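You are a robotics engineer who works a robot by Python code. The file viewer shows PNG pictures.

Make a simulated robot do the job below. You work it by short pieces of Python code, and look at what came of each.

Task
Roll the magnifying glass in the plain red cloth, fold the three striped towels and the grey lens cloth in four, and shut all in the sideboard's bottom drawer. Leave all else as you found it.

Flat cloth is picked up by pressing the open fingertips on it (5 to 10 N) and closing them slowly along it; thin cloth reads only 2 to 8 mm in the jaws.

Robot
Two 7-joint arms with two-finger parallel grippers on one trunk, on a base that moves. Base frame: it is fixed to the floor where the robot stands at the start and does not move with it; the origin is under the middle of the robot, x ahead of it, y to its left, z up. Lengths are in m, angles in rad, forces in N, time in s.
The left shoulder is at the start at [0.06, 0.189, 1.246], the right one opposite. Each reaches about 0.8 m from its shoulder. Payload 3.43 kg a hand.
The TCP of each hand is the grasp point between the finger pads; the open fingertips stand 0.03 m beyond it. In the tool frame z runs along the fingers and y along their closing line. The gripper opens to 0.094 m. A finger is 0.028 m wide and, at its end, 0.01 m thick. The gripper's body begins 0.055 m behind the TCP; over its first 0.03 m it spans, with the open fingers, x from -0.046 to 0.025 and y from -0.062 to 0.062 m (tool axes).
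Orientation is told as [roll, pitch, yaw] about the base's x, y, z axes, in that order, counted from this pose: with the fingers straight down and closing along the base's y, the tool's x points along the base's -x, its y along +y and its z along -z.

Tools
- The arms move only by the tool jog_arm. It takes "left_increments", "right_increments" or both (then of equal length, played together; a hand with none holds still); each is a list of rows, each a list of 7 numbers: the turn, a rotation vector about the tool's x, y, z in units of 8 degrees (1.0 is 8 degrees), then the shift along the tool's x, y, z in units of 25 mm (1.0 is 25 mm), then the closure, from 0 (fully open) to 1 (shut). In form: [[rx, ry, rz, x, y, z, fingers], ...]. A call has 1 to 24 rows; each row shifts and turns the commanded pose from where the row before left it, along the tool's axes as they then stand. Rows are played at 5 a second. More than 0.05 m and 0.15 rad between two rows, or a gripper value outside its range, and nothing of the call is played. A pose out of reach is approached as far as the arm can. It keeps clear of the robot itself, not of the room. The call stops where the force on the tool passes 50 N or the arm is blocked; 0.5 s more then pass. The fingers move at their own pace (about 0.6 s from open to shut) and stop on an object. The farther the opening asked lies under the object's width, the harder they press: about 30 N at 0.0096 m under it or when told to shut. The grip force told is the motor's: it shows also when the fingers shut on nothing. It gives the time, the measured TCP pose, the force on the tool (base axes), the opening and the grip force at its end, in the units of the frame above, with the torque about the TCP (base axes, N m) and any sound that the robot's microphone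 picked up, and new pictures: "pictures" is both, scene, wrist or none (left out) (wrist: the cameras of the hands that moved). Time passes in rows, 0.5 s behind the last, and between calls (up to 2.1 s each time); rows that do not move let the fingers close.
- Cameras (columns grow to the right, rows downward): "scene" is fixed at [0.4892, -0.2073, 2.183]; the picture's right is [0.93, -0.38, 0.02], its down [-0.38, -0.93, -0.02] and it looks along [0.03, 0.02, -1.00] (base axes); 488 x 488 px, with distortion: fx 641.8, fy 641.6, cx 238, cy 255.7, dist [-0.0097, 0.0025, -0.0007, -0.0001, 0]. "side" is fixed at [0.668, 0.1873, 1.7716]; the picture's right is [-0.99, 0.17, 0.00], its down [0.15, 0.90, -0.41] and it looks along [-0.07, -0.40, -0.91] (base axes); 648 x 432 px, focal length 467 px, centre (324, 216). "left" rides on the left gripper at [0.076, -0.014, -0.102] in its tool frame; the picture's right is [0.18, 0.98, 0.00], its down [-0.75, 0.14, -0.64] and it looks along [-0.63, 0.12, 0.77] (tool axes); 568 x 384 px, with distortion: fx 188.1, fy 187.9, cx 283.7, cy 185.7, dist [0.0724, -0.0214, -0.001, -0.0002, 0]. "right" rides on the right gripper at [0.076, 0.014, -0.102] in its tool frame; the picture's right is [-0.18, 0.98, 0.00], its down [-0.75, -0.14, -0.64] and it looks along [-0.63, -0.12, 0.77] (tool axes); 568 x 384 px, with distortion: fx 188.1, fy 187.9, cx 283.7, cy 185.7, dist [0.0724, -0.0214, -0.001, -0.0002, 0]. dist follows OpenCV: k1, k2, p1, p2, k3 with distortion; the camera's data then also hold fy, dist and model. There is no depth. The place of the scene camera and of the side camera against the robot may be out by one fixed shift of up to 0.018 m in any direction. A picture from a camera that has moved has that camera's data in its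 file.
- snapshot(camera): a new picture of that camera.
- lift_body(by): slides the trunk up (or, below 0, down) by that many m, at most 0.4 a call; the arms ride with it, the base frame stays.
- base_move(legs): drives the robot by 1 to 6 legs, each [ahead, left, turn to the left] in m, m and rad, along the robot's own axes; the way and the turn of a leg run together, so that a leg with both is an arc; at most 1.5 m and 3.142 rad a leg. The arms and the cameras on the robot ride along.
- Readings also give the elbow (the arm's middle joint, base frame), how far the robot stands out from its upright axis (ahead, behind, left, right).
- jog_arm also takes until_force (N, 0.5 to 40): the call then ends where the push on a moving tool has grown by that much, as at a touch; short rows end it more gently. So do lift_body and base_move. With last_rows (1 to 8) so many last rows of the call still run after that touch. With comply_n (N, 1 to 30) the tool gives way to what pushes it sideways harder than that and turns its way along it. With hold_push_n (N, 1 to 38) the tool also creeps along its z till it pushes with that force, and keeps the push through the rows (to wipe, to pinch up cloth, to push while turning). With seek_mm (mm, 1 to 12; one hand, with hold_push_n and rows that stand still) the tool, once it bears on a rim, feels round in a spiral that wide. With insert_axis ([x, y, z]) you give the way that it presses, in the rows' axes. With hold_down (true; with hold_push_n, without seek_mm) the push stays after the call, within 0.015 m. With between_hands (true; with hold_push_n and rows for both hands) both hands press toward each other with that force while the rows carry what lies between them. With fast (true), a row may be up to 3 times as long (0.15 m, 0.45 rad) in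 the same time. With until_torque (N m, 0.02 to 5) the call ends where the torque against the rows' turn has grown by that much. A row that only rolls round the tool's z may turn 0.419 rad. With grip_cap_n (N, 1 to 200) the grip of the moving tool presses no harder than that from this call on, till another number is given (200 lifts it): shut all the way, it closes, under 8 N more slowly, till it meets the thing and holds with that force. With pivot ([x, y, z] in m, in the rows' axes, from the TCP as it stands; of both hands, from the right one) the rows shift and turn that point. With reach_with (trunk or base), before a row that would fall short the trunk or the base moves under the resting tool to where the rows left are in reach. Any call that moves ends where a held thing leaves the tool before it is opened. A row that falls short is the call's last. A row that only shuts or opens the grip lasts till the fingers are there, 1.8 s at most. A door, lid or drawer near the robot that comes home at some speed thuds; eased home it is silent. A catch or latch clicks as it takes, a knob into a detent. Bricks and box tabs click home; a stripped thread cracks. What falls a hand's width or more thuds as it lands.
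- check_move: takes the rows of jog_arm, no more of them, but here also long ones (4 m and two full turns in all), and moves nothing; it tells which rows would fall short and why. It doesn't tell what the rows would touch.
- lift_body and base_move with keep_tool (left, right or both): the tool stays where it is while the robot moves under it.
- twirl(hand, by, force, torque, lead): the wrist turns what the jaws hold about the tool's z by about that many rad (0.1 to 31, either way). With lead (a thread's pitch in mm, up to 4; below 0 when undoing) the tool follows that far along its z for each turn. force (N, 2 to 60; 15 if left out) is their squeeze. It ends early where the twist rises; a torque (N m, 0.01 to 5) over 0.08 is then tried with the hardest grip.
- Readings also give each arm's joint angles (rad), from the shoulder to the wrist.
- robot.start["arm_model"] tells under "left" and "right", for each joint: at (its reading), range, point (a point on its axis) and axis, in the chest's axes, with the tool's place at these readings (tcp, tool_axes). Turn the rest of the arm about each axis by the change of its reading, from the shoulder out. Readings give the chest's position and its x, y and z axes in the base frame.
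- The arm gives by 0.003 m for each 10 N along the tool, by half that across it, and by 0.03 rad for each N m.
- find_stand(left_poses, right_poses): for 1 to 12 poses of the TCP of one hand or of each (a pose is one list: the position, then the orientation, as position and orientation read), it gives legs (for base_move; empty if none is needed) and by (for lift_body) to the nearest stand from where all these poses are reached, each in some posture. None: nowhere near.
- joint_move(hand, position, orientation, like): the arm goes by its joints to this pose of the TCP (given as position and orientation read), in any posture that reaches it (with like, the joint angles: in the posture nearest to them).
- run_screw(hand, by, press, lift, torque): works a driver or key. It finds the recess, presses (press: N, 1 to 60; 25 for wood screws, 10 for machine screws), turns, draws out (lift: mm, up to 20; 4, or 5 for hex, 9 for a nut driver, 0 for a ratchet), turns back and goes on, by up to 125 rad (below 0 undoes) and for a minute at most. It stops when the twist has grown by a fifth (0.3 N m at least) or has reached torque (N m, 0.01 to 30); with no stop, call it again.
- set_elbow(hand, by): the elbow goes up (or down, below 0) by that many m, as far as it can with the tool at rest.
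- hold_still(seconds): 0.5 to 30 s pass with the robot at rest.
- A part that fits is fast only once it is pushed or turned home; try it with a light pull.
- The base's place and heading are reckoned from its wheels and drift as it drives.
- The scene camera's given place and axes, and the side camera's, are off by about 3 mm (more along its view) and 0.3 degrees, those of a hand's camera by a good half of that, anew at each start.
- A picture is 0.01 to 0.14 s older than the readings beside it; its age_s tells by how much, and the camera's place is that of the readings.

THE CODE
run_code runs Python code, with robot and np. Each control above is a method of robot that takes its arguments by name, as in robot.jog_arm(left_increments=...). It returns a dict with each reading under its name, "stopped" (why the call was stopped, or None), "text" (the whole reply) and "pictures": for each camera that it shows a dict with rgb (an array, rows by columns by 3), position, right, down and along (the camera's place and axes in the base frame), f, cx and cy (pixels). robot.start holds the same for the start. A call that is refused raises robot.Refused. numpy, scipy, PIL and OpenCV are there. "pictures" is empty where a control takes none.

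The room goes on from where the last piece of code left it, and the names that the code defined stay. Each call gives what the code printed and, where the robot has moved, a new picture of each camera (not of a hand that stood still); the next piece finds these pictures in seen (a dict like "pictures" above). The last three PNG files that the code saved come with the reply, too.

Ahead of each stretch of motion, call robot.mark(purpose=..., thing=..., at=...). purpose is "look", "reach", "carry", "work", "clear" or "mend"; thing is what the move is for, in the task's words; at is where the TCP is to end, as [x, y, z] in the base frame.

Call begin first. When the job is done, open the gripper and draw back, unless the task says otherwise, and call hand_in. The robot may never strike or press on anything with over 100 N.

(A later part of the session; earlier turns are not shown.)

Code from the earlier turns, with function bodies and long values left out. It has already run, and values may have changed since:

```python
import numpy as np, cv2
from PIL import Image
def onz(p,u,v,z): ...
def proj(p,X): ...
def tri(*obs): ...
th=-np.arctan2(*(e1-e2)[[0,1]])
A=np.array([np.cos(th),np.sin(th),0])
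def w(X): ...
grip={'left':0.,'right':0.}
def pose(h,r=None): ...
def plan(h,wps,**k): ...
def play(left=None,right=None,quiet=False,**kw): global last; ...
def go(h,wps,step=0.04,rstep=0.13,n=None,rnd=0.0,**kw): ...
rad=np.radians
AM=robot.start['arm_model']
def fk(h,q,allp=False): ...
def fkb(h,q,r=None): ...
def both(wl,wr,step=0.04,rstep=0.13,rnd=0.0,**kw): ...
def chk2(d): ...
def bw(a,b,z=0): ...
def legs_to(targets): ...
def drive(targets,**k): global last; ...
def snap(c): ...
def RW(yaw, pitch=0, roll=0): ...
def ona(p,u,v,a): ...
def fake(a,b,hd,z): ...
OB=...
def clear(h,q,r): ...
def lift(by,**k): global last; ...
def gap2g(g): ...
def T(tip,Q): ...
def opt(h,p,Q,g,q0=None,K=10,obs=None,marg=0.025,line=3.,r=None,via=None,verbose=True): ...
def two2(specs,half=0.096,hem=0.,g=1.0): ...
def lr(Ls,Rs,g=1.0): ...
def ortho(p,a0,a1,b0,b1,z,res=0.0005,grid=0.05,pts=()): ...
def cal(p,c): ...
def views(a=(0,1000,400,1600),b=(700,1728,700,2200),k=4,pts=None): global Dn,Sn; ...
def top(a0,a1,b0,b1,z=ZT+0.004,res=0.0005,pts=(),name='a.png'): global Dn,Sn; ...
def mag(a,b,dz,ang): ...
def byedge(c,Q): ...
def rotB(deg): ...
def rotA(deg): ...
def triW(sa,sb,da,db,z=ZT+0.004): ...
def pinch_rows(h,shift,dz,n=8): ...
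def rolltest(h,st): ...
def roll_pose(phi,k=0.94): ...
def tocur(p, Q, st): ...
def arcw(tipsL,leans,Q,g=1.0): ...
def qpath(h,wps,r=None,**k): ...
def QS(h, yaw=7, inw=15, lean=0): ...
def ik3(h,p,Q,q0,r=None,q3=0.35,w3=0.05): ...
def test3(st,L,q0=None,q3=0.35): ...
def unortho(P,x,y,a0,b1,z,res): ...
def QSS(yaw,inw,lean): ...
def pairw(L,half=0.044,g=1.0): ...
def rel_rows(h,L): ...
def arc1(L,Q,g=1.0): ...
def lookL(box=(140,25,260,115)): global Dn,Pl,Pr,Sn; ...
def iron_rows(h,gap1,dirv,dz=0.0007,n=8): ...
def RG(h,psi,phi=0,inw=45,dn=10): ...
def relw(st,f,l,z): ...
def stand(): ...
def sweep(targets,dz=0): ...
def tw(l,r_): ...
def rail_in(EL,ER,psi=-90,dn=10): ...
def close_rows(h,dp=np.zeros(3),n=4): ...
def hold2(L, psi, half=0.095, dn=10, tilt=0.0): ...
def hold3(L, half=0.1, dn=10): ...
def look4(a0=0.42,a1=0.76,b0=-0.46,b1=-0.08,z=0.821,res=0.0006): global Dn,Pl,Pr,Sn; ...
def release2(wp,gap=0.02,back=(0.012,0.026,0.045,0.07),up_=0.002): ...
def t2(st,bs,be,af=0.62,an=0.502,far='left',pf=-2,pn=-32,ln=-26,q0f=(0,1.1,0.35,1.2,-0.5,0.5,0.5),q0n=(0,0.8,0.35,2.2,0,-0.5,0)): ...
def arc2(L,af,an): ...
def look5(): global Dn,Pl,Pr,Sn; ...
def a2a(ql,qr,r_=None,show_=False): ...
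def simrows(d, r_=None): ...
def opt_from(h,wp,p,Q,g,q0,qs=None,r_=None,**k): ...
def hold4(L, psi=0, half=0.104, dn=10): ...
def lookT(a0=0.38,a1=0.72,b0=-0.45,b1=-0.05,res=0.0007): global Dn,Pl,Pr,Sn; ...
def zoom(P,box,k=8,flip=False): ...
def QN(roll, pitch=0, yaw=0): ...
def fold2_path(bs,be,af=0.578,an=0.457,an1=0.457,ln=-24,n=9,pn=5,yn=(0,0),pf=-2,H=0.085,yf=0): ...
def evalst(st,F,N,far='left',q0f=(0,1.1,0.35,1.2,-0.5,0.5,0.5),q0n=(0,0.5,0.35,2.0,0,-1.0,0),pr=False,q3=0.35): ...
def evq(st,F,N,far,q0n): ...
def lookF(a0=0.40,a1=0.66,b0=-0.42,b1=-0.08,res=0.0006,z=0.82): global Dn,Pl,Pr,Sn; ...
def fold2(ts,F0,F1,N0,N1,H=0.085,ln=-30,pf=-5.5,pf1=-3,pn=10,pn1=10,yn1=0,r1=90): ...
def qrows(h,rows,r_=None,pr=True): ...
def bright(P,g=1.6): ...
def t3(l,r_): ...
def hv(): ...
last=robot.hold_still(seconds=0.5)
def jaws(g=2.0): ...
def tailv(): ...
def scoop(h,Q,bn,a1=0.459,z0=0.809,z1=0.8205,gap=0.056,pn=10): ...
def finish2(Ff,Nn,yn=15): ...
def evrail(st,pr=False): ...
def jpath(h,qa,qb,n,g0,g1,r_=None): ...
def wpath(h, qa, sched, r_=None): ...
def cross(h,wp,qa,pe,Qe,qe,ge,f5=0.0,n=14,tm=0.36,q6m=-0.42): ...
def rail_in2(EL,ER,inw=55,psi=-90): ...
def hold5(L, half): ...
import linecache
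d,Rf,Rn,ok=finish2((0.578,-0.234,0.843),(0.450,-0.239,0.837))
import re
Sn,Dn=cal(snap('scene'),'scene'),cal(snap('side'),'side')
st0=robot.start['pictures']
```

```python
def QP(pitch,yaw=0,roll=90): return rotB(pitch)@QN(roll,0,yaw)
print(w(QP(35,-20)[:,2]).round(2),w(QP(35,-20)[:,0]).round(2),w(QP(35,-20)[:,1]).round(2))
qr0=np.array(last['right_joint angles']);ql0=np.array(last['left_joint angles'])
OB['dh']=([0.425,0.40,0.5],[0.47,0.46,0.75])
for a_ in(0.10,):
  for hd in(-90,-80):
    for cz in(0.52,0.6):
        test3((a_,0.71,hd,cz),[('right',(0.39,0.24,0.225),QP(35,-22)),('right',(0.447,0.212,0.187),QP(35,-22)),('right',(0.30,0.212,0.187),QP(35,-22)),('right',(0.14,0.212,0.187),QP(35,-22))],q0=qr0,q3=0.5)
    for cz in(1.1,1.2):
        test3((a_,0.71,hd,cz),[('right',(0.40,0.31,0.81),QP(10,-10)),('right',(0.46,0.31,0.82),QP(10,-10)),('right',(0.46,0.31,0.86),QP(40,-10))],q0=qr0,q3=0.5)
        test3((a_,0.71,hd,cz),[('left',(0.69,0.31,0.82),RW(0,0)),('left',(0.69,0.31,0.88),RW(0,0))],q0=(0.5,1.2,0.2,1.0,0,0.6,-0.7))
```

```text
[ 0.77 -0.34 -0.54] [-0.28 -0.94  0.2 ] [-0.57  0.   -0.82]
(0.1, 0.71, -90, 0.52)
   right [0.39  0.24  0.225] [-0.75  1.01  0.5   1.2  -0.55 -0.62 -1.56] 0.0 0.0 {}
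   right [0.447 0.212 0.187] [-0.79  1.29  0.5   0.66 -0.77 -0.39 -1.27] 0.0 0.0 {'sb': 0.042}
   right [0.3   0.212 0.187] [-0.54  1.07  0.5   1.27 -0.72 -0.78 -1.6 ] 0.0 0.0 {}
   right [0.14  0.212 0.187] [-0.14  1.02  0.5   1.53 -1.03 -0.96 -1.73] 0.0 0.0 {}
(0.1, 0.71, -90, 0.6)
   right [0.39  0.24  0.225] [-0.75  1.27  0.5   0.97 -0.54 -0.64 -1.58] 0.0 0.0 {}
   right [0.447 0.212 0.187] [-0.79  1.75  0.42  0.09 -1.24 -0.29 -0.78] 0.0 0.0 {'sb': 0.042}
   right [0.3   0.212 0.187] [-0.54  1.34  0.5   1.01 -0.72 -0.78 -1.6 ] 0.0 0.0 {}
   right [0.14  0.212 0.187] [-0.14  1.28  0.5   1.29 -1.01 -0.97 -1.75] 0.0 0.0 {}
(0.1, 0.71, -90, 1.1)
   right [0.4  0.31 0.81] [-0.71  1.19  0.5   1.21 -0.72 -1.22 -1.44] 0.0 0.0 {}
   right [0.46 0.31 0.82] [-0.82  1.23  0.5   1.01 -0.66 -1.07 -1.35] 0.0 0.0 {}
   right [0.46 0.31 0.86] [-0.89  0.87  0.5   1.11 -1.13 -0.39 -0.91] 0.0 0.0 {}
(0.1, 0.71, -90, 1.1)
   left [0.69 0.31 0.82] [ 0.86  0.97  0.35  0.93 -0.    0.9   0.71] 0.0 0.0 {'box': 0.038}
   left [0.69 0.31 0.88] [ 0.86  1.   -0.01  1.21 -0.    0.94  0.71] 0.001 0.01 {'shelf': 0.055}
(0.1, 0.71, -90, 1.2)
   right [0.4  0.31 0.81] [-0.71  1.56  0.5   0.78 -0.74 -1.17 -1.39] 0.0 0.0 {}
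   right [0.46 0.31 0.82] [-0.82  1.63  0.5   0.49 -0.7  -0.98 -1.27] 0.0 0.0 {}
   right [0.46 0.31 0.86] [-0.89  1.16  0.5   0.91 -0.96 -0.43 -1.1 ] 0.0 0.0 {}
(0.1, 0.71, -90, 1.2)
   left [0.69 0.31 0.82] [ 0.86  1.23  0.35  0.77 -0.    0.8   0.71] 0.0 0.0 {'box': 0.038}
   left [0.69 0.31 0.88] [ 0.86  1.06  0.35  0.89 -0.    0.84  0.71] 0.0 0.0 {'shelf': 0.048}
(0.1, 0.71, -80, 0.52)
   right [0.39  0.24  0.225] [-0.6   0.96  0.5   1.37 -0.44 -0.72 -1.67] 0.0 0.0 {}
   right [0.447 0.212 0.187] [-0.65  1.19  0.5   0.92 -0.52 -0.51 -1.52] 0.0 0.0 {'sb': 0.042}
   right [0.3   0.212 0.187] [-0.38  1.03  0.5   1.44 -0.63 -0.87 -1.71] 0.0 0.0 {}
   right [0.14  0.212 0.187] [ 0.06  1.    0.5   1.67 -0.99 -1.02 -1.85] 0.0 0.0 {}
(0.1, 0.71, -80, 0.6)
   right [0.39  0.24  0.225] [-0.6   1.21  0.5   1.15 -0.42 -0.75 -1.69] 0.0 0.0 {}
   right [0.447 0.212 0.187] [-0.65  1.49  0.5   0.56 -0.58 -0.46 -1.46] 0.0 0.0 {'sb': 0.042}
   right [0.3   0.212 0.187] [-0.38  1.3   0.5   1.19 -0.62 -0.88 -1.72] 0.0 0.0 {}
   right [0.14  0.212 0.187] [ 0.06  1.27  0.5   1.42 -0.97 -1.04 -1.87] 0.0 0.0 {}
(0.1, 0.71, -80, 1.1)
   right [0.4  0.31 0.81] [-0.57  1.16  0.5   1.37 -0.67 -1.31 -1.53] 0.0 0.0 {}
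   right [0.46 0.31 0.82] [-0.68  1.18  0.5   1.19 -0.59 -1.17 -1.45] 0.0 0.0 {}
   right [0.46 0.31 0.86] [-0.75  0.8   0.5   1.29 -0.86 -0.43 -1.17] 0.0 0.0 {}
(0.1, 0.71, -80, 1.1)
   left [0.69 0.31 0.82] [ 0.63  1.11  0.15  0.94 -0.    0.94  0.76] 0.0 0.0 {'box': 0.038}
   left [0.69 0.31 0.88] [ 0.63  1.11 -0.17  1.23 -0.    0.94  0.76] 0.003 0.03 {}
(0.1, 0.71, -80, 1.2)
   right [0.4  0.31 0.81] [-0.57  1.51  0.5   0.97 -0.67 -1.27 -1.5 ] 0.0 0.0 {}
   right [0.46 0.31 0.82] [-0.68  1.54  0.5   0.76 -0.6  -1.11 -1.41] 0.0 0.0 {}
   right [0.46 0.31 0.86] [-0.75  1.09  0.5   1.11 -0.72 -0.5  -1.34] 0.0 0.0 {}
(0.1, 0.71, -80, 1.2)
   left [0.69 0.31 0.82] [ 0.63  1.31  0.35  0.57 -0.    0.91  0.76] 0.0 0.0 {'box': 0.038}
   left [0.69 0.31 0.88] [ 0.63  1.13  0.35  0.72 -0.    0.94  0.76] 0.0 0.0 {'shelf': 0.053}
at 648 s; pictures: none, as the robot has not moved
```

```python
stL=(0.10,0.71,-90,0.50);rL=fake(*stL)
qpk=np.array([-0.05,0.35,0.25,1.7,0.4,0.5,0.1])
p,Q=fkb('left',qpk,rL);print(w(p+0.03*Q[:,2]).round(3),w(Q[:,2]).round(2),clear('left',qpk,rL))
for tip in[(0.28,0.27,0.26),(0.447,0.212,0.187),(0.3,0.212,0.187),(0.14,0.212,0.187)]:
    Q_=QP(35,-22);q=ik3('right',T(tip,Q_),Q_,qr0,rL,0.5)[0];print(q.round(2),a2a(qpk,q,rL).min().round(3))
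# same poses against the robot where it stands now
def rel2cur(p,Q,rF):
    C=np.array(rF['chest axes']).T;C0=np.array(last['chest axes']).T
    return C0@C.T@(p-rF['chest position'])+np.array(last['chest position']),C0@C.T@Q
pr_,Qr=rel2cur(T((0.28,0.27,0.26),QP(35,-22)),QP(35,-22),rL);print(w(pr_))
gh=gap2g(0.04)
Lr=opt('right',pr_,Qr,gh,q0=np.array((-0.5,0.8,0.5,1.6,-0.6,-0.9,-1.6)),K=14,via=bw(0.40,-0.275,0.97),marg=0.04)
Ll=jpath('left',ql0,qpk,14,grip['left'],gap2g(0.04))
d=both(Ll,Lr,step=0.04,rstep=0.14);print(len(d['left']));simrows(d);chk2(d)
print(np.array([np.r_[w(x[0]+0.03*x[1][:,2]),w(y[0]+0.03*y[1][:,2])] for x,y in zip(Ll,Lr)]).round(3))
```

```text
[0.222 0.172 0.393] [-0.21 -0.35 -0.91] {'sb': 0.096, 'shelf': 0.569, 'wall': 1.028, 'wall2': 0.548, 'tab': 0.653, 'rail': 1.043, 'box': 0.42, 'cleaner': 0.349, 'panel': 0.314, 'bottle': 0.57, 'dh': 0.075}
[-0.57  0.71  0.5   1.74 -0.62 -0.85 -1.7 ] 0.078
[-0.79  1.22  0.5   0.73 -0.76 -0.4  -1.28] 0.04
[-0.54  1.01  0.5   1.33 -0.73 -0.77 -1.59] 0.069
[-0.14  0.95  0.5   1.58 -1.04 -0.95 -1.72] 0.186
[ 0.5425 -0.2407  1.0133]
right end [-0.57  0.73  0.46  1.77 -0.61 -0.86 -1.7 ] err 0.0 off line 0.011 clear {}
7
arm gaps [0.186 0.185 0.175 0.156 0.138 0.124 0.104] 
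hand gaps [0.187 0.176 0.154 0.123 0.1   0.091 0.077] 
 {} [-0.05  0.48 -0.01  1.85  0.42  0.48  0.08] [-0.57  0.76  0.41  1.8  -0.61 -0.87 -1.71]
7 every row is in reach
[[ 0.58  -0.217  0.904  0.403 -0.268  0.864]
 [ 0.584 -0.228  0.919  0.402 -0.267  0.881]
 [ 0.587 -0.239  0.935  0.403 -0.266  0.897]
 [ 0.59  -0.248  0.95   0.406 -0.264  0.912]
 [ 0.593 -0.257  0.966  0.411 -0.263  0.926]
 [ 0.596 -0.266  0.982  0.419 -0.26   0.939]
 [ 0.598 -0.274  0.998  0.429 -0.257  0.95 ]
 [ 0.601 -0.281  1.015  0.442 -0.254  0.959]
 [ 0.604 -0.289  1.032  0.458 -0.251  0.968]
 [ 0.607 -0.296  1.05   0.476 -0.247  0.975]
 [ 0.611 -0.303  1.068  0.496 -0.242  0.98 ]
 [ 0.614 -0.31   1.088  0.518 -0.237  0.986]
 [ 0.617 -0.317  1.108  0.54  -0.232  0.991]
 [ 0.621 -0.325  1.13   0.563 -0.226  0.997]]
at 648 s; pictures: scene, side
```

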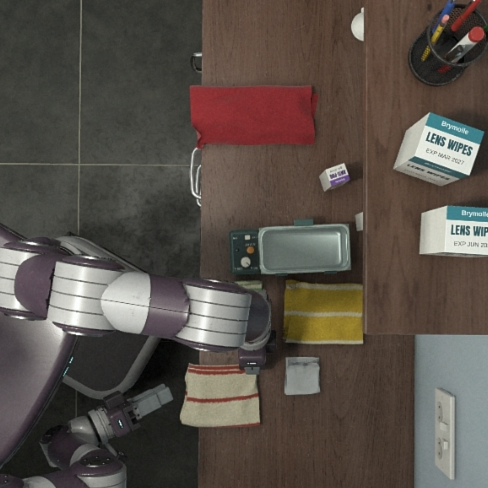

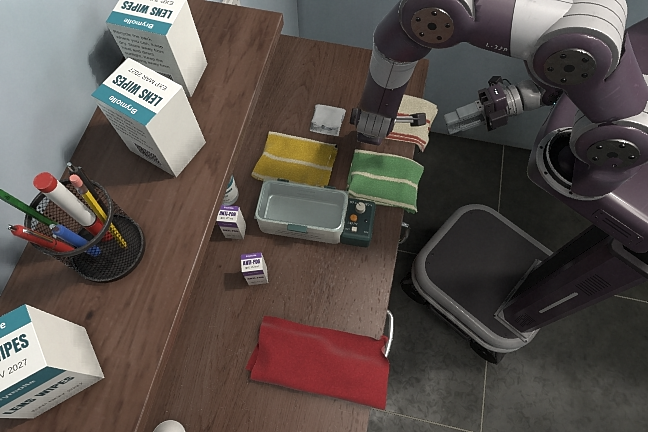

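```python
qpk=np.array([0.0,0.2,0.15,1.6,0.5,0.33,0.0])
p,Q=fkb('left',qpk,rL);print(w(p+0.03*Q[:,2]).round(3),w(Q[:,2]).round(2),{k:v for k,v in clear('left',qpk,rL).items() if v<0.15})
Ll=jpath('left',ql0,qpk,14,grip['left'],gap2g(0.04))
d=both(Ll,Lr,step=0.035,rstep=0.12);print(len(d['left']));simrows(d);ok=chk2(d)
qE={h:qrows(h,d[h],pr=False)[-1] for h in d}
sav={h:last[h+'_joint angles'] for h in d}
for h in d:last[h+'_joint angles']=qE[h]
tg=[(0.02,0.22,th+rad(-55)),(0.10,0.71,th+rad(-90))];sweep(tg);print(legs_to(tg))
for h in d:last[h+'_joint angles']=sav[h]
```

```text
[0.254 0.087 0.582] [-0.16 -0.77 -0.61] {'sb': 0.096, 'dh': 0.08}
14
arm gaps [0.185 0.187 0.187 0.186 0.184 0.18  0.175 0.168 0.162 0.156 0.151 0.147
 0.142 0.136] 
hand gaps [0.199 0.205 0.21  0.212 0.21  0.204 0.197 0.192 0.189 0.189 0.183 0.171
 0.161 0.152] 
 {'lshelf': 0.049} [ 0.    0.34 -0.13  1.76  0.53  0.31 -0.03] [-0.57  0.76  0.41  1.8  -0.61 -0.87 -1.71]
14 every row is in reach
{'base-sb': 0.091}
[[-0.31514308781489825, 0.242330790693234, -0.4416801675959299], [-0.4502325590033113, 0.22715866393504142, -0.6108652381980151]]
at 648 s; pictures: scene, side
```

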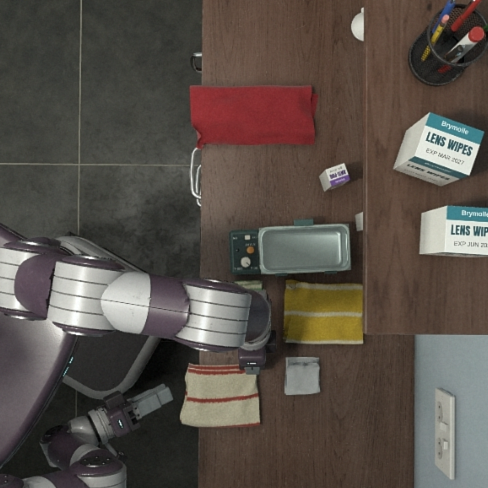

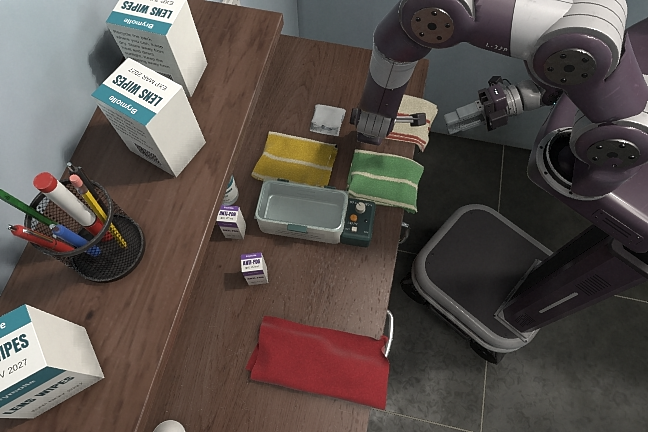

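```python
robot.mark(purpose='reach',thing='bottom drawer handle',at=[float(x) for x in T((0.447,0.212,0.187),QP(35,-22))])
play(**d)
tg=[(0.075,0.26,th+rad(-59)),(0.10,0.71,th+rad(-90))];sweep(tg)
drive(tg);print(last['stands out'],last['left_joint angles'],last['left_elbow'])
```

```text
t 651.8 stopped None base [0.017, -0.1896, -0.916] chest z 1.237
  left W [ 0.6911 -0.3229  1.3374] o [-0.633 -0.712 -0.271] F [1.0, 0.7, 1.3] gap 0.0389 gf 0.2
  right W [ 0.5423 -0.2416  1.0134] o [-1.     0.216  1.915] F [-1.0, -1.3, 0.0] gap 0.0401 gf 0.1
{'base-sb': 0.088}
[[-0.3128  0.2996 -0.5115]
 [-0.4322  0.1461 -0.5411]]
t 656.9 stopped None base [0.3706, 0.6178, -1.967] chest z 1.2372
  left W [0.2607 0.1138 1.3361] o [-0.63 -0.71 -1.33] F [1.3, -0.1, 1.5] gap 0.0389 gf 0.0
  right W [0.2579 0.2838 1.0128] o [-1.     0.215  0.857] F [-1.8, 0.0, 0.0] gap 0.0401 gf 0.0
base W [0.1024 0.7131] -1.5692509210009518
[0.64, 0.25, 0.26, 0.28] [0.007, 0.291, -0.056, 1.731, 0.559, 0.316, -0.065] [0.4769, 0.385, 1.5361]
at 657 s; pictures: scene, right, left, side
```

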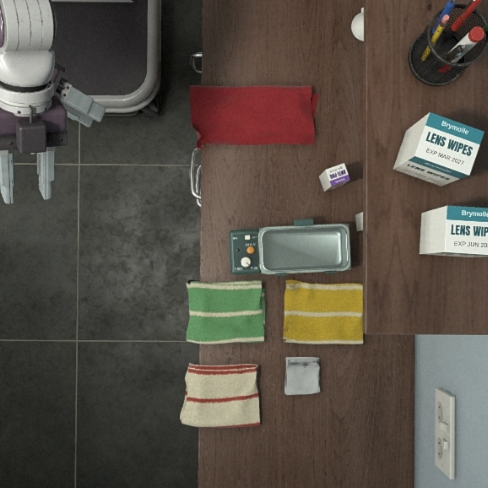

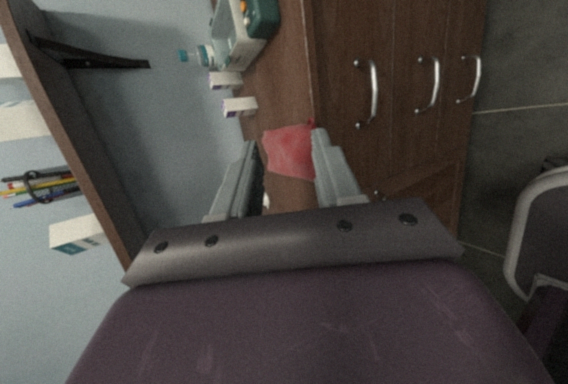

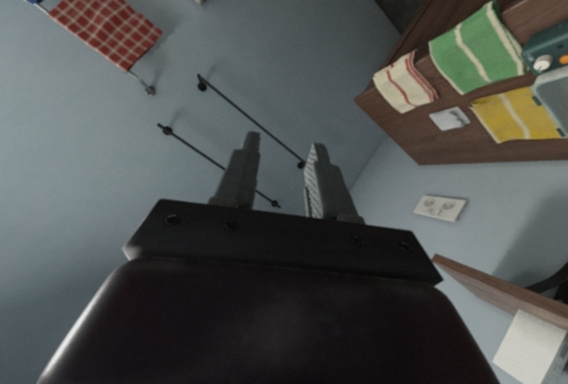

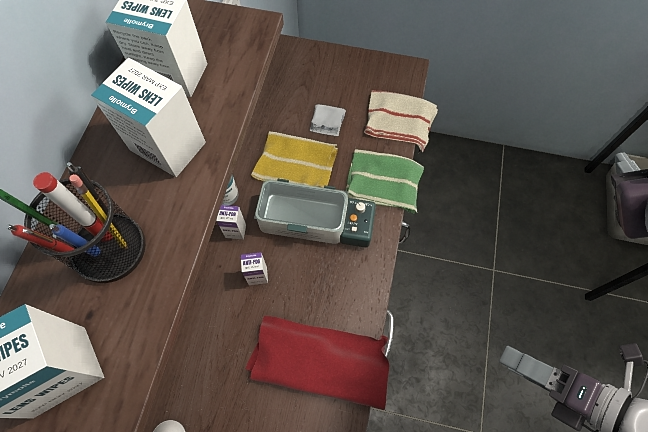

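```python
PA=snap('right')
lift(-0.38);PB=snap('right')
lift(-0.357);PC=snap('right');print(last['stands out'])
Image.fromarray(np.hstack([zoom(bright(P,1.5),(200,0,500,200),k=3) for P in(PB,PC)])).save('a.png')
top(0.30,0.76,-0.1,0.5,z=0.82,res=0.0007,name='b.png')
```

```text
t 661.9 stopped None base [0.3706, 0.6178, -1.967] chest z 0.8573
  left W [0.2604 0.1159 0.9579] o [-0.634 -0.712 -1.328] F [0.9, -0.4, 1.9] gap 0.0389 gf 0.1
  right W [0.2578 0.2862 0.6347] o [-1.     0.216  0.857] F [-1.4, 0.0, 0.0] gap 0.0401 gf 0.1
t 666.9 stopped None base [0.3706, 0.6178, -1.967] chest z 0.5006
  left W [0.2605 0.1165 0.6003] o [-0.632 -0.712 -1.328] F [1.2, -0.6, 2.0] gap 0.0389 gf 0.1
  right W [0.258  0.2856 0.277 ] o [-1.     0.216  0.857] F [-1.6, -0.3, 0.1] gap 0.0401 gf 0.0
[0.64, 0.25, 0.26, 0.28]
at 667 s; pictures: scene, right, left, side, a.png, b.png
```

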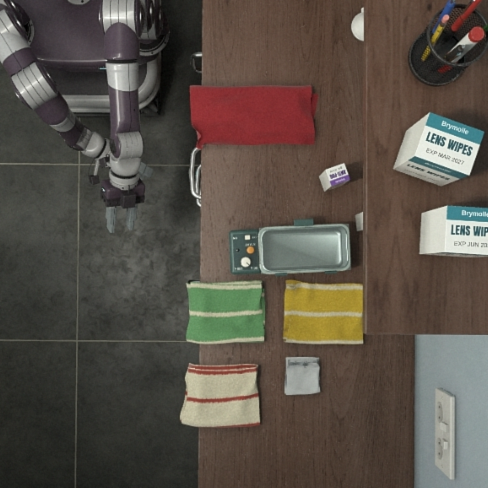

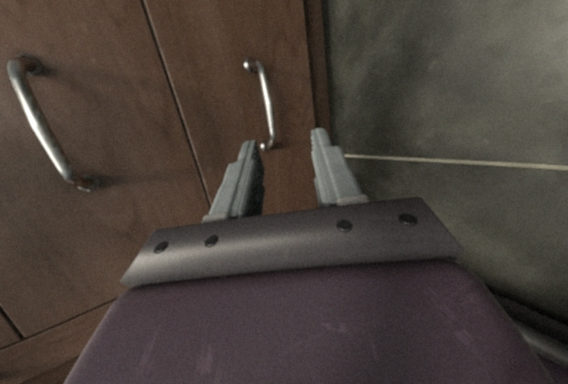

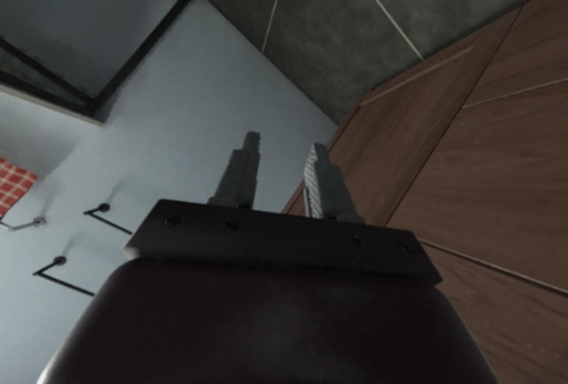

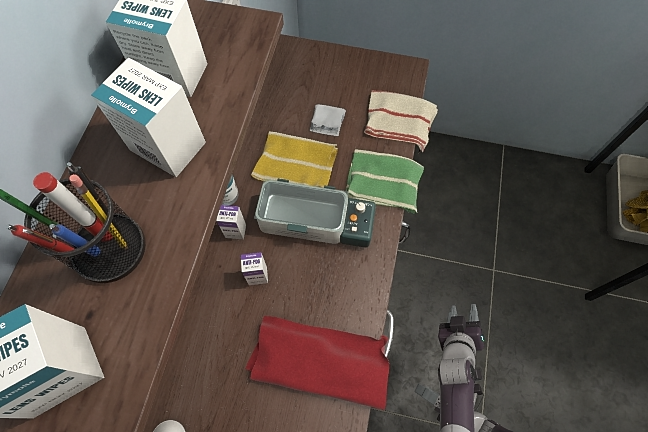

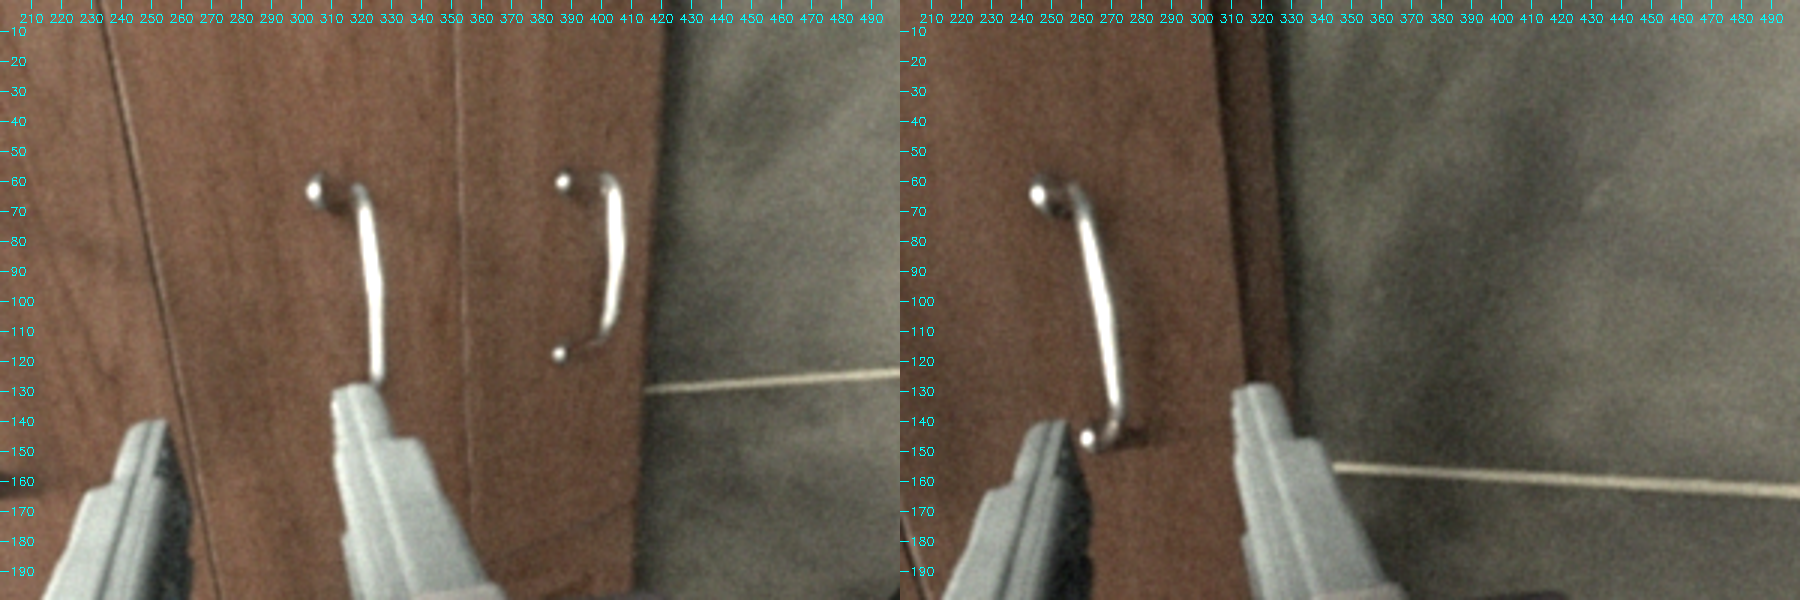

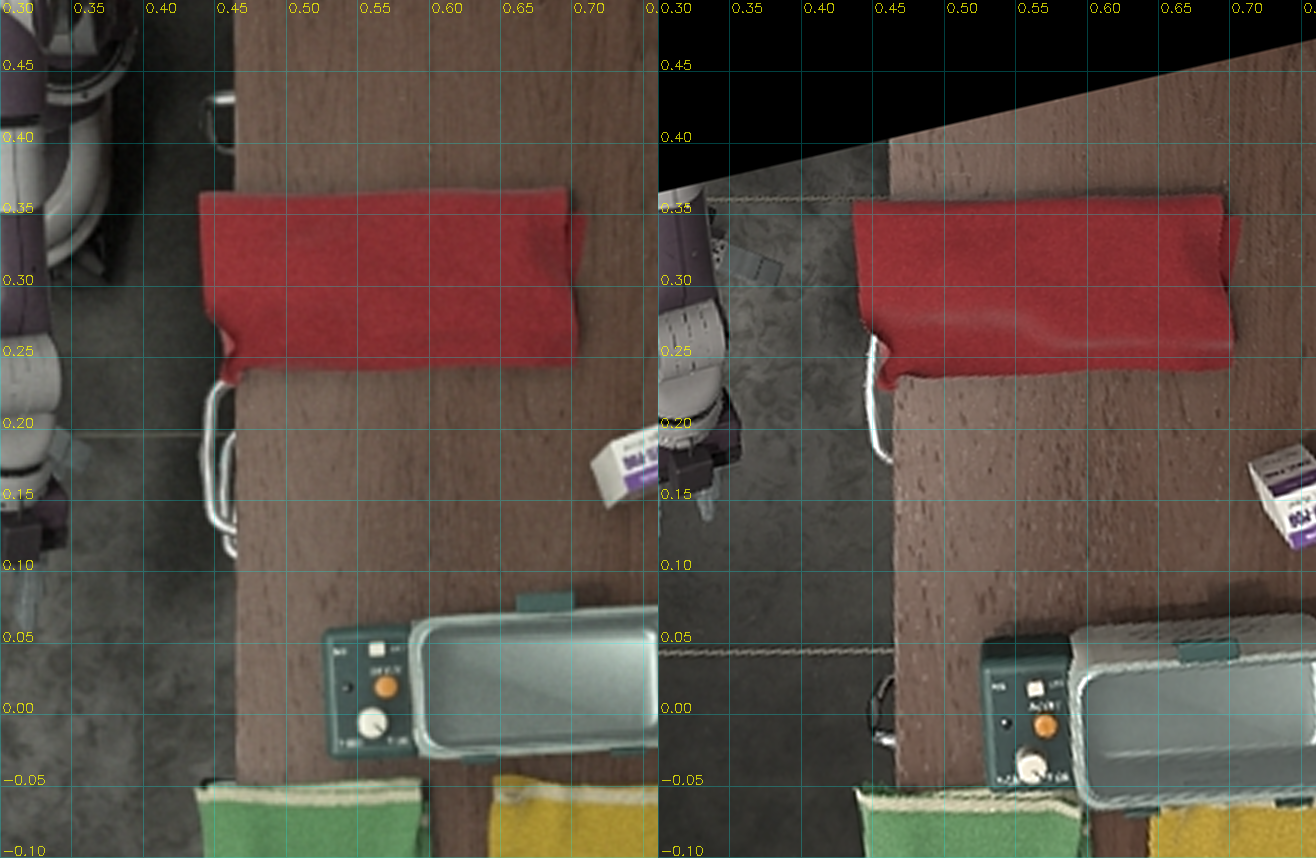

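```python
for b_,c_ in(((388,60),(247,64.5)),((386.5,117.5),(263,146)),((405,86),(267.5,101)),((404,62),(259.5,68)),((402,110),(271.5,137))):
    X,e=tri((PB,*b_),(PC,*c_));print(w(X).round(4),e)
for uv in((305,10),(314,125),(143,0),(208,205),(0,308),(22,338),(100,305)):print(uv,w(ona(PC,*uv,0.474)).round(3))
Dn=cal(snap('side'),'side');print('table leg',w(onz(Dn,587,298,0.0)).round(3),w(onz(Dn,587,172,0.0)).round(3),'bin',w(onz(Dn,607,238,0.0)).round(3))
```

```text
[0.4675 0.1551 0.1937] [0.0005, 0.0005]
[0.4679 0.2818 0.1946] [0.0001, 0.0001]
[0.4283 0.2172 0.1901] [0.0022, 0.0022]
[0.4326 0.1706 0.1909] [0.0001, 0.0001]
[0.4317 0.2687 0.1926] [0.0013, 0.0013]
(305, 10) [0.474 0.075 0.062]
(314, 125) [0.474 0.263 0.069]
(143, 0) [0.474 0.088 0.307]
(208, 205) [0.474 0.357 0.311]
(0, 308) [0.474 0.397 0.55 ]
(22, 338) [0.474 0.444 0.551]
(100, 305) [0.474 0.446 0.476]
table leg [-0.337 -0.246  0.   ] [-0.334 -0.808  0.   ] bin [-0.414 -0.515  0.   ]
at 667 s; pictures: none, as the robot has not moved
```

```python
Sn=cal(snap('scene'),'scene')
Image.fromarray(np.hstack([zoom(bright(Sn,1.6),(30,0,210,130),k=6),zoom(bright(PA,1.6),(440,130,568,260),k=6)])).save('a.png')
print(w(Sn['position']))
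for z in(0.1,0.15,0.2,0.25,0.3):print(z,w(onz(Sn,100,111,z)).round(3),w(onz(Sn,161,50,z)).round(3),w(onz(PA,545,170,z)).round(3),w(onz(PA,504,270,z)).round(3))
```

```text
[ 0.5222 -0.0267  2.165 ]
0.1 [0.108 0.487 0.1  ] [0.302 0.688 0.1  ] [0.272 0.528 0.1  ] [0.313 0.937 0.1  ]
0.15 [0.118 0.474 0.15 ] [0.307 0.671 0.15 ] [0.266 0.514 0.15 ] [0.304 0.902 0.15 ]
0.2 [0.128 0.462 0.2  ] [0.312 0.654 0.2  ] [0.259 0.5   0.2  ] [0.296 0.866 0.2  ]
0.25 [0.138 0.45  0.25 ] [0.318 0.636 0.25 ] [0.253 0.485 0.25 ] [0.287 0.831 0.25 ]
0.3 [0.148 0.437 0.3  ] [0.323 0.619 0.3  ] [0.246 0.471 0.3  ] [0.279 0.796 0.3  ]
at 667 s; pictures: a.png
```

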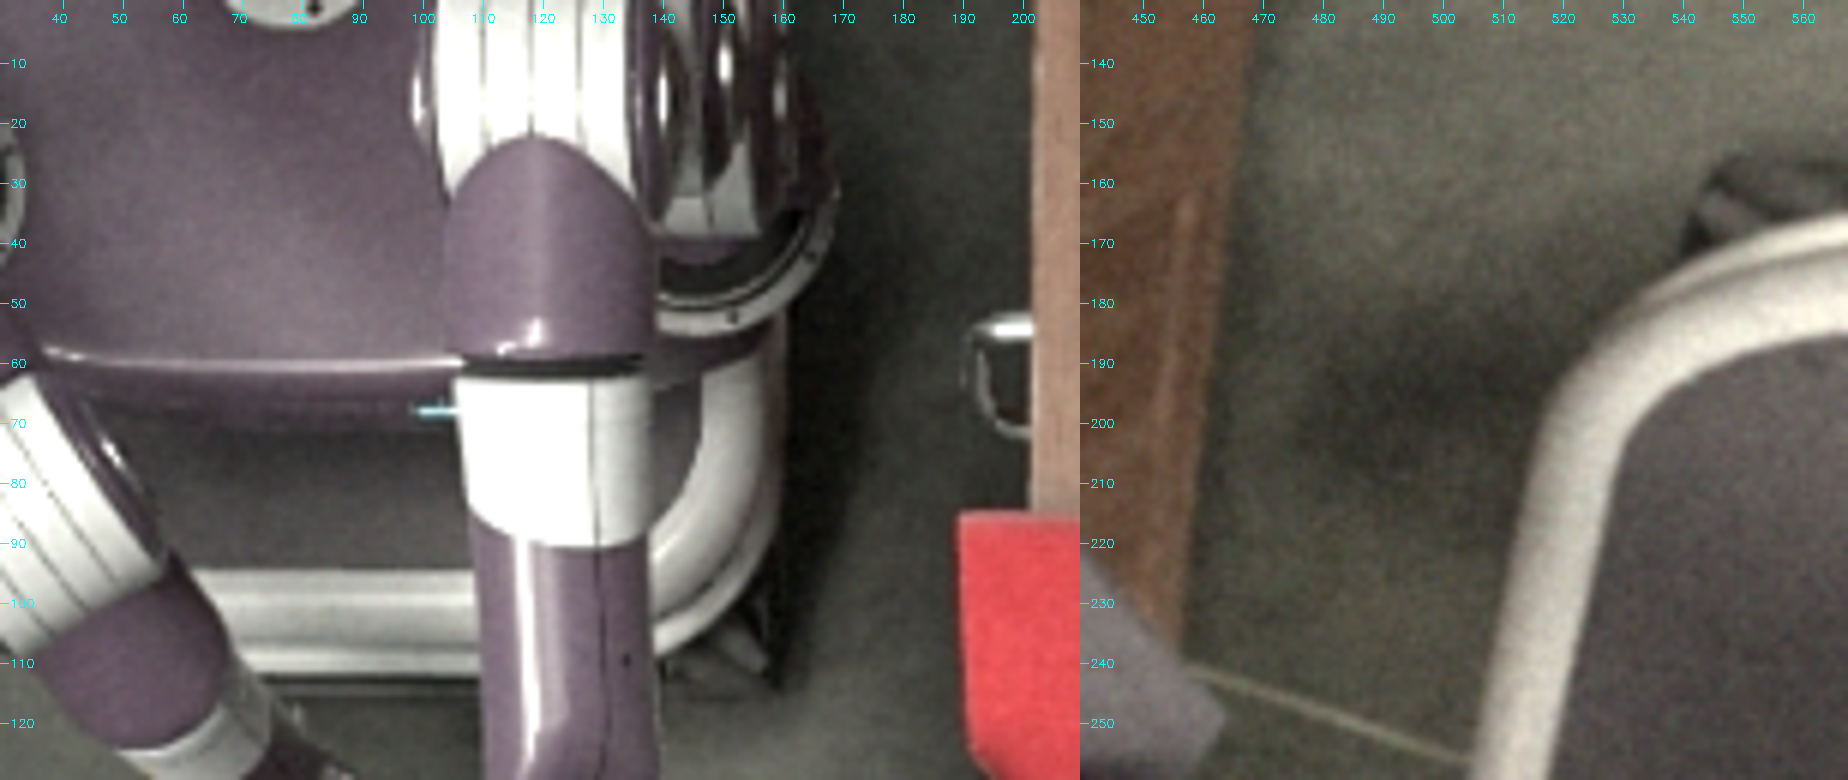

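```python
Qh=QP(35,-22);zt=w(Qh[:,2]);bar=np.array([0.429,0.2185,0.193]);tiph=bar+0.021*zt;print(tiph)
gh=gap2g(0.034)
Lh=[(T(tiph-0.06*zt,Qh),Qh,gh),(T(tiph-0.03*zt,Qh),Qh,gh)]
rows=plan('right',Lh,step=0.025,rnd=0.02);simrows(dict(right=rows))
if chk2(dict(right=rows)):
    play(right=rows);Pr=snap('right')
    im=zoom(bright(Pr,1.5),(200,0,400,220),k=4)
    for X in(bar,(0.4675,0.155,0.194),(0.468,0.282,0.1946),(0.4326,0.1706,0.193),(0.4317,0.2687,0.193)):
        u,v=proj(Pr,bw(*X))[0];cv2.circle(im,(int((u-200+.5)*4),int((v+.5)*4)),4,(0,255,0),-1)
    Image.fromarray(im).save('a.png')
```

```text
[0.4449 0.2106 0.1818]
arm gaps [0.133 0.13  0.127 0.123 0.118 0.116 0.115] 
hand gaps [0.144 0.136 0.13  0.126 0.123 0.122 0.125] 
 {} [ 0.01  0.29 -0.05  1.73  0.56  0.32 -0.07] [-0.76  1.25  0.19  1.18 -0.61 -0.54 -1.48]
7 every row is in reach
t 669.5 stopped None base [0.3706, 0.6178, -1.967] chest z 0.5005
  right W [0.4    0.2322 0.2137] o [-0.998  0.215  0.852] F [-1.6, 0.0, -0.1] gap 0.0341 gf 0.0
at 670 s; pictures: scene, right, side, a.png
```

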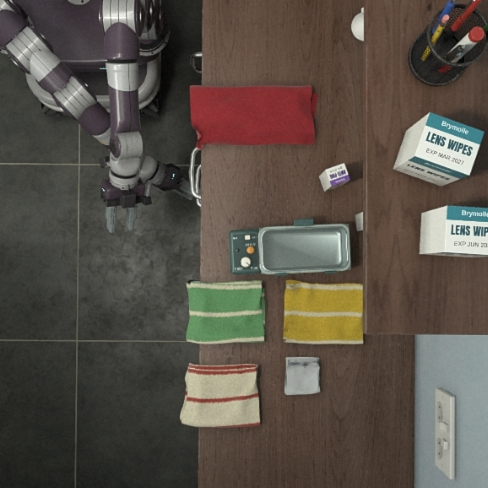

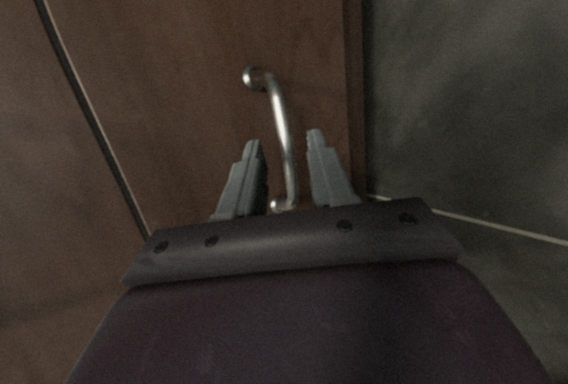

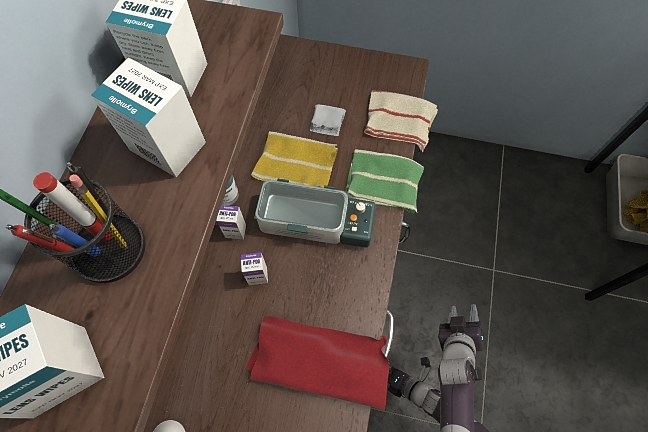

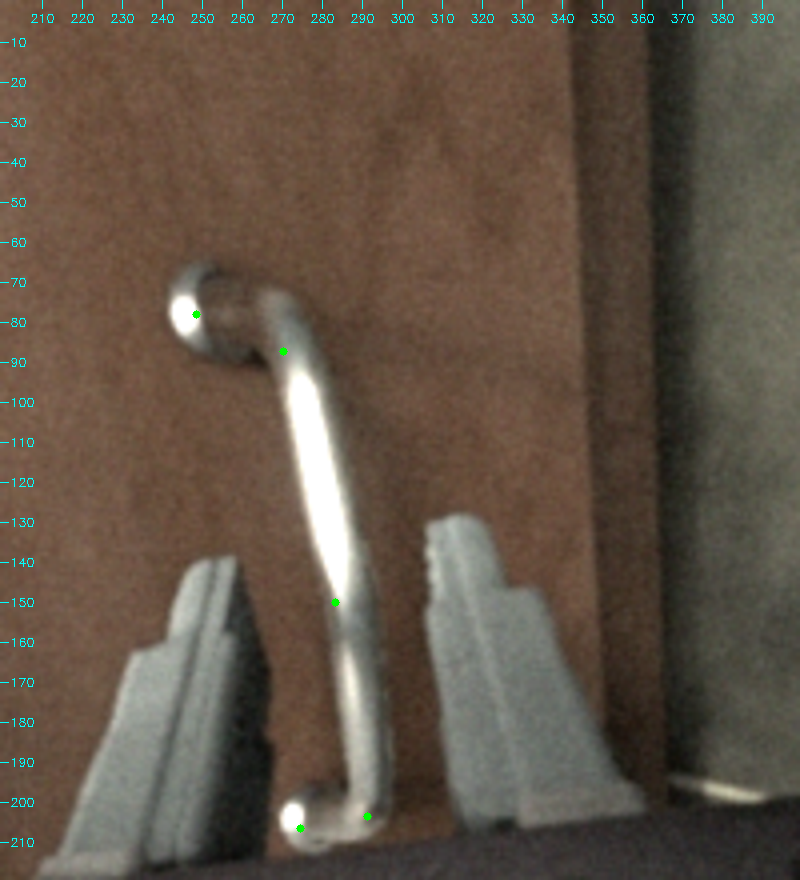

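```python
tiph=tiph+0.002*w(Qh[:,1])
L=[(T(tiph-0.015*zt,Qh),Qh,gh),(T(tiph-0.004*zt,Qh),Qh,gh),(T(tiph,Qh),Qh,gh),(T(tiph,Qh),Qh,1.0),(T(tiph,Qh),Qh,1.0)]
play(right=rel_rows('right',L),grip_cap_n=200)
robot.mark(purpose='work',thing='bottom drawer',at=[float(x) for x in T(tiph-[0.30,0,0],Qh)])
p,Q=pose('right')
go('right',[(p-A*0.025,Q,1.0)],step=0.005,until_force=25);print(last['right_wrist_torque'])
```

```text
t 671.2 stopped None base [0.3706, 0.6178, -1.967] chest z 0.5006
  right W [0.4226 0.2225 0.1979] o [-0.996  0.223  0.857] F [2.1, 0.5, 2.9] gap 0.0118 gf 30.0
t 672.6 stopped None base [0.3705, 0.6179, -1.967] chest z 0.5006
  right W [0.3974 0.2225 0.198 ] o [-1.     0.222  0.857] F [1.4, -0.5, 1.8] gap 0.0118 gf 30.5
[-0.29, -0.19, 0.2]
at 673 s; pictures: scene, right, side
```

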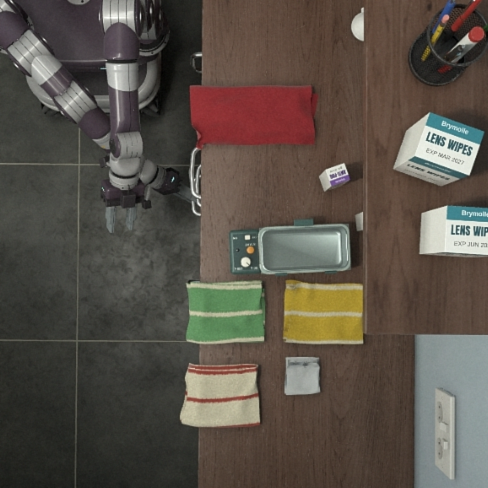

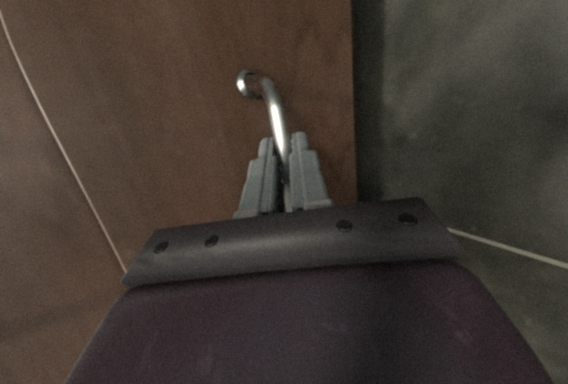

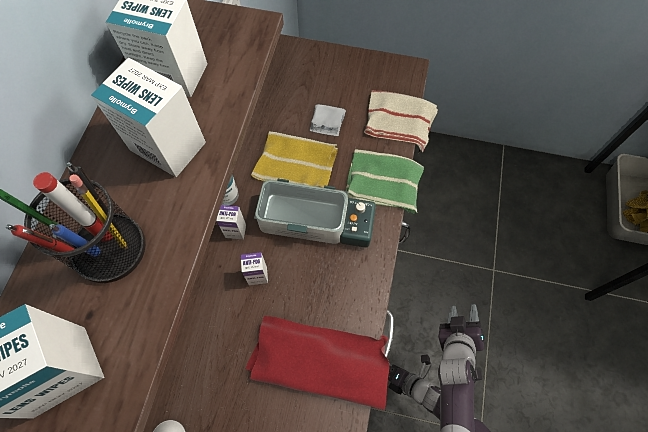

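```python
p,Q=pose('right');p_shut=p+A*0.025
L=[(p-A*x,Q,1.0) for x in np.cumsum([0.008,0.014,0.018]+[0.02]*7+[0.015,0.01])]
rows=rel_rows('right',L);simrows(dict(right=rows))
if chk2(dict(right=rows)):
    play(right=rows,comply_n=6)
    top(-0.05,0.55,-0.1,0.55,z=0.10,res=0.0008)
```

```text
arm gaps [0.126 0.131 0.137 0.145 0.153 0.161 0.169 0.177 0.184 0.19  0.195 0.199] 
hand gaps [0.128 0.126 0.125 0.125 0.127 0.13  0.134 0.14  0.147 0.155 0.162 0.167] 
 {} [ 0.    0.29 -0.04  1.73  0.56  0.31 -0.07] [-0.33  1.03  0.42  1.52 -0.87 -0.9  -1.68]
12 every row is in reach
t 675.4 stopped None base [0.3706, 0.6179, -1.967] chest z 0.5006
  right W [0.1914 0.224  0.1985] o [-0.997  0.225  0.855] F [1.4, -1.2, -0.6] gap 0.0118 gf 29.7
at 675 s; pictures: scene, right, side, a.png
```

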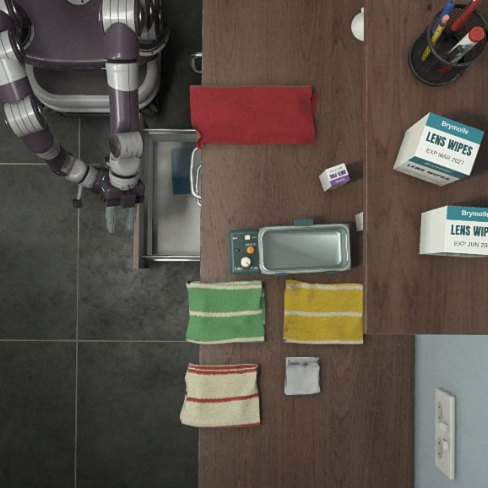

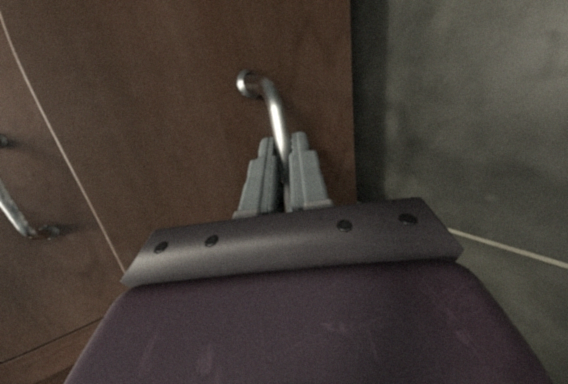

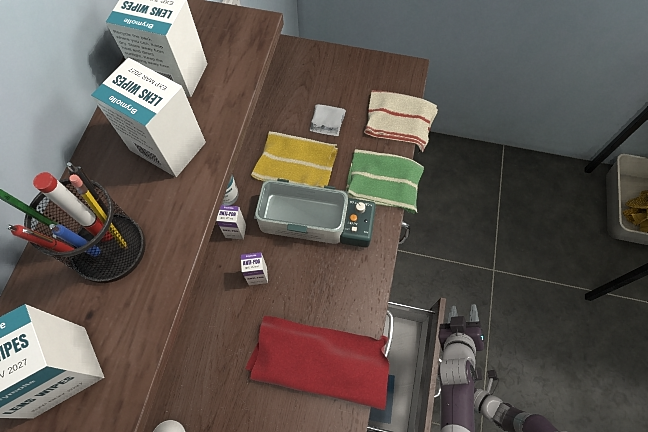

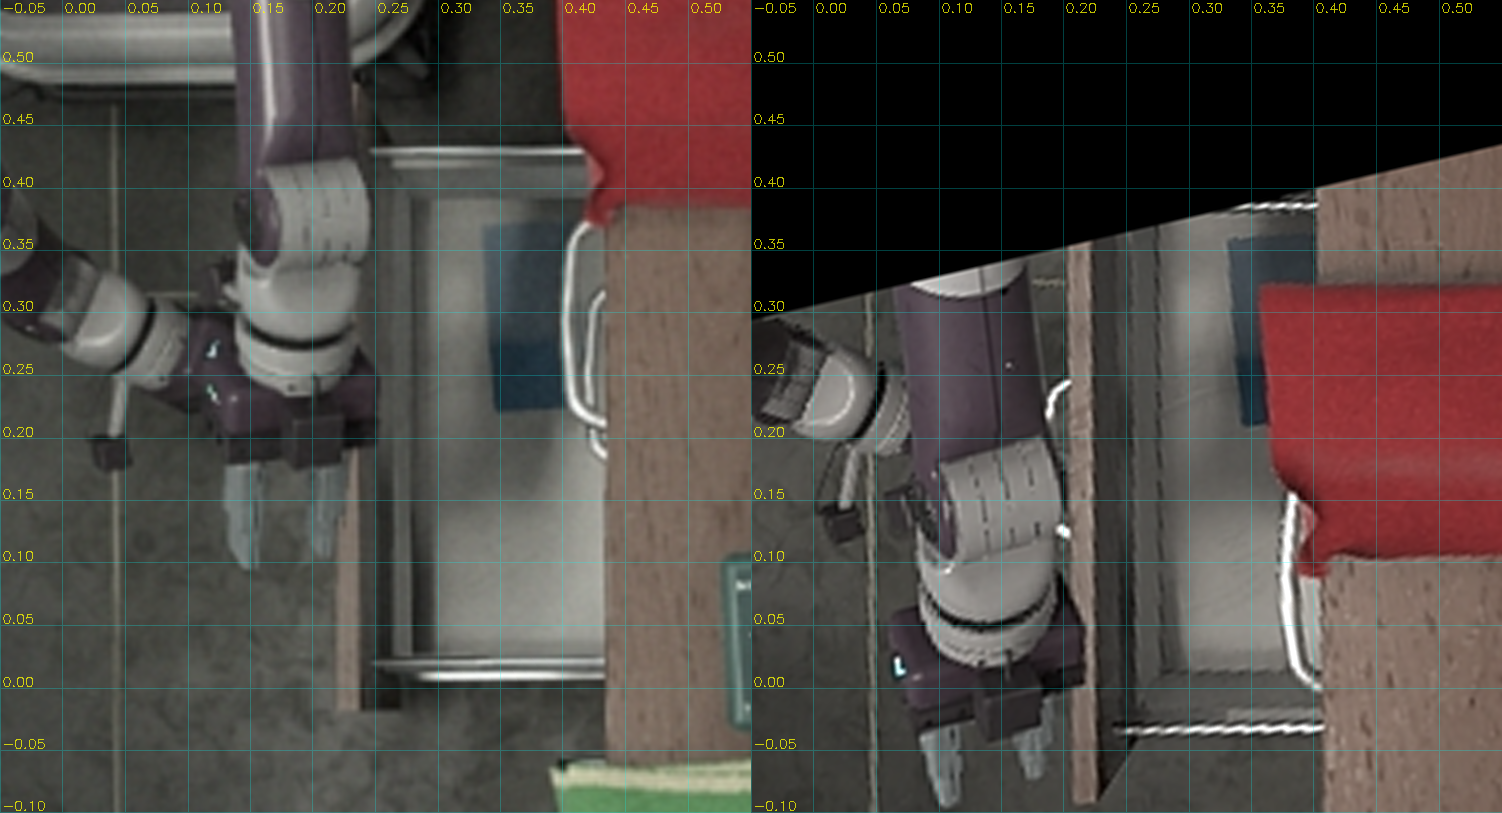

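```python
p,Q=pose('right')
L=[(p-A*x,Q,1.0) for x in np.linspace(0,0.12,13)[1:]]
rows=rel_rows('right',L);simrows(dict(right=rows))
if chk2(dict(right=rows)):
    play(right=rows,until_force=8)
    print('out',(p_shut-pose('right')[0])@A)
    top(-0.05,0.55,-0.1,0.55,z=0.10,res=0.0008)
```

```text
arm gaps [0.202 0.205 0.209 0.212 0.215 0.219 0.221 0.223 0.225 0.227 0.227 0.228] 
hand gaps [0.173 0.179 0.185 0.191 0.198 0.204 0.211 0.218 0.226 0.233 0.241 0.248] 
 {} [ 0.    0.29 -0.04  1.73  0.56  0.31 -0.07] [-0.01  0.98  0.48  1.58 -1.16 -0.97 -1.73]
12 every row is in reach
t 681.0 stopped stopped in row 12 (right hand): the force on the tool changed by as much as was asked; the commanded pose now lies on the row's line, as far along as the tool got base [0.3705, 0.6179, -1.967] chest z 0.5005
  right W [0.0758 0.2242 0.1988] o [-1.002  0.224  0.854] F [0.2, 0.0, 0.7] gap 0.0118 gf 29.9
out 0.3466834567895578
at 681 s; pictures: scene, right, side, a.png
```

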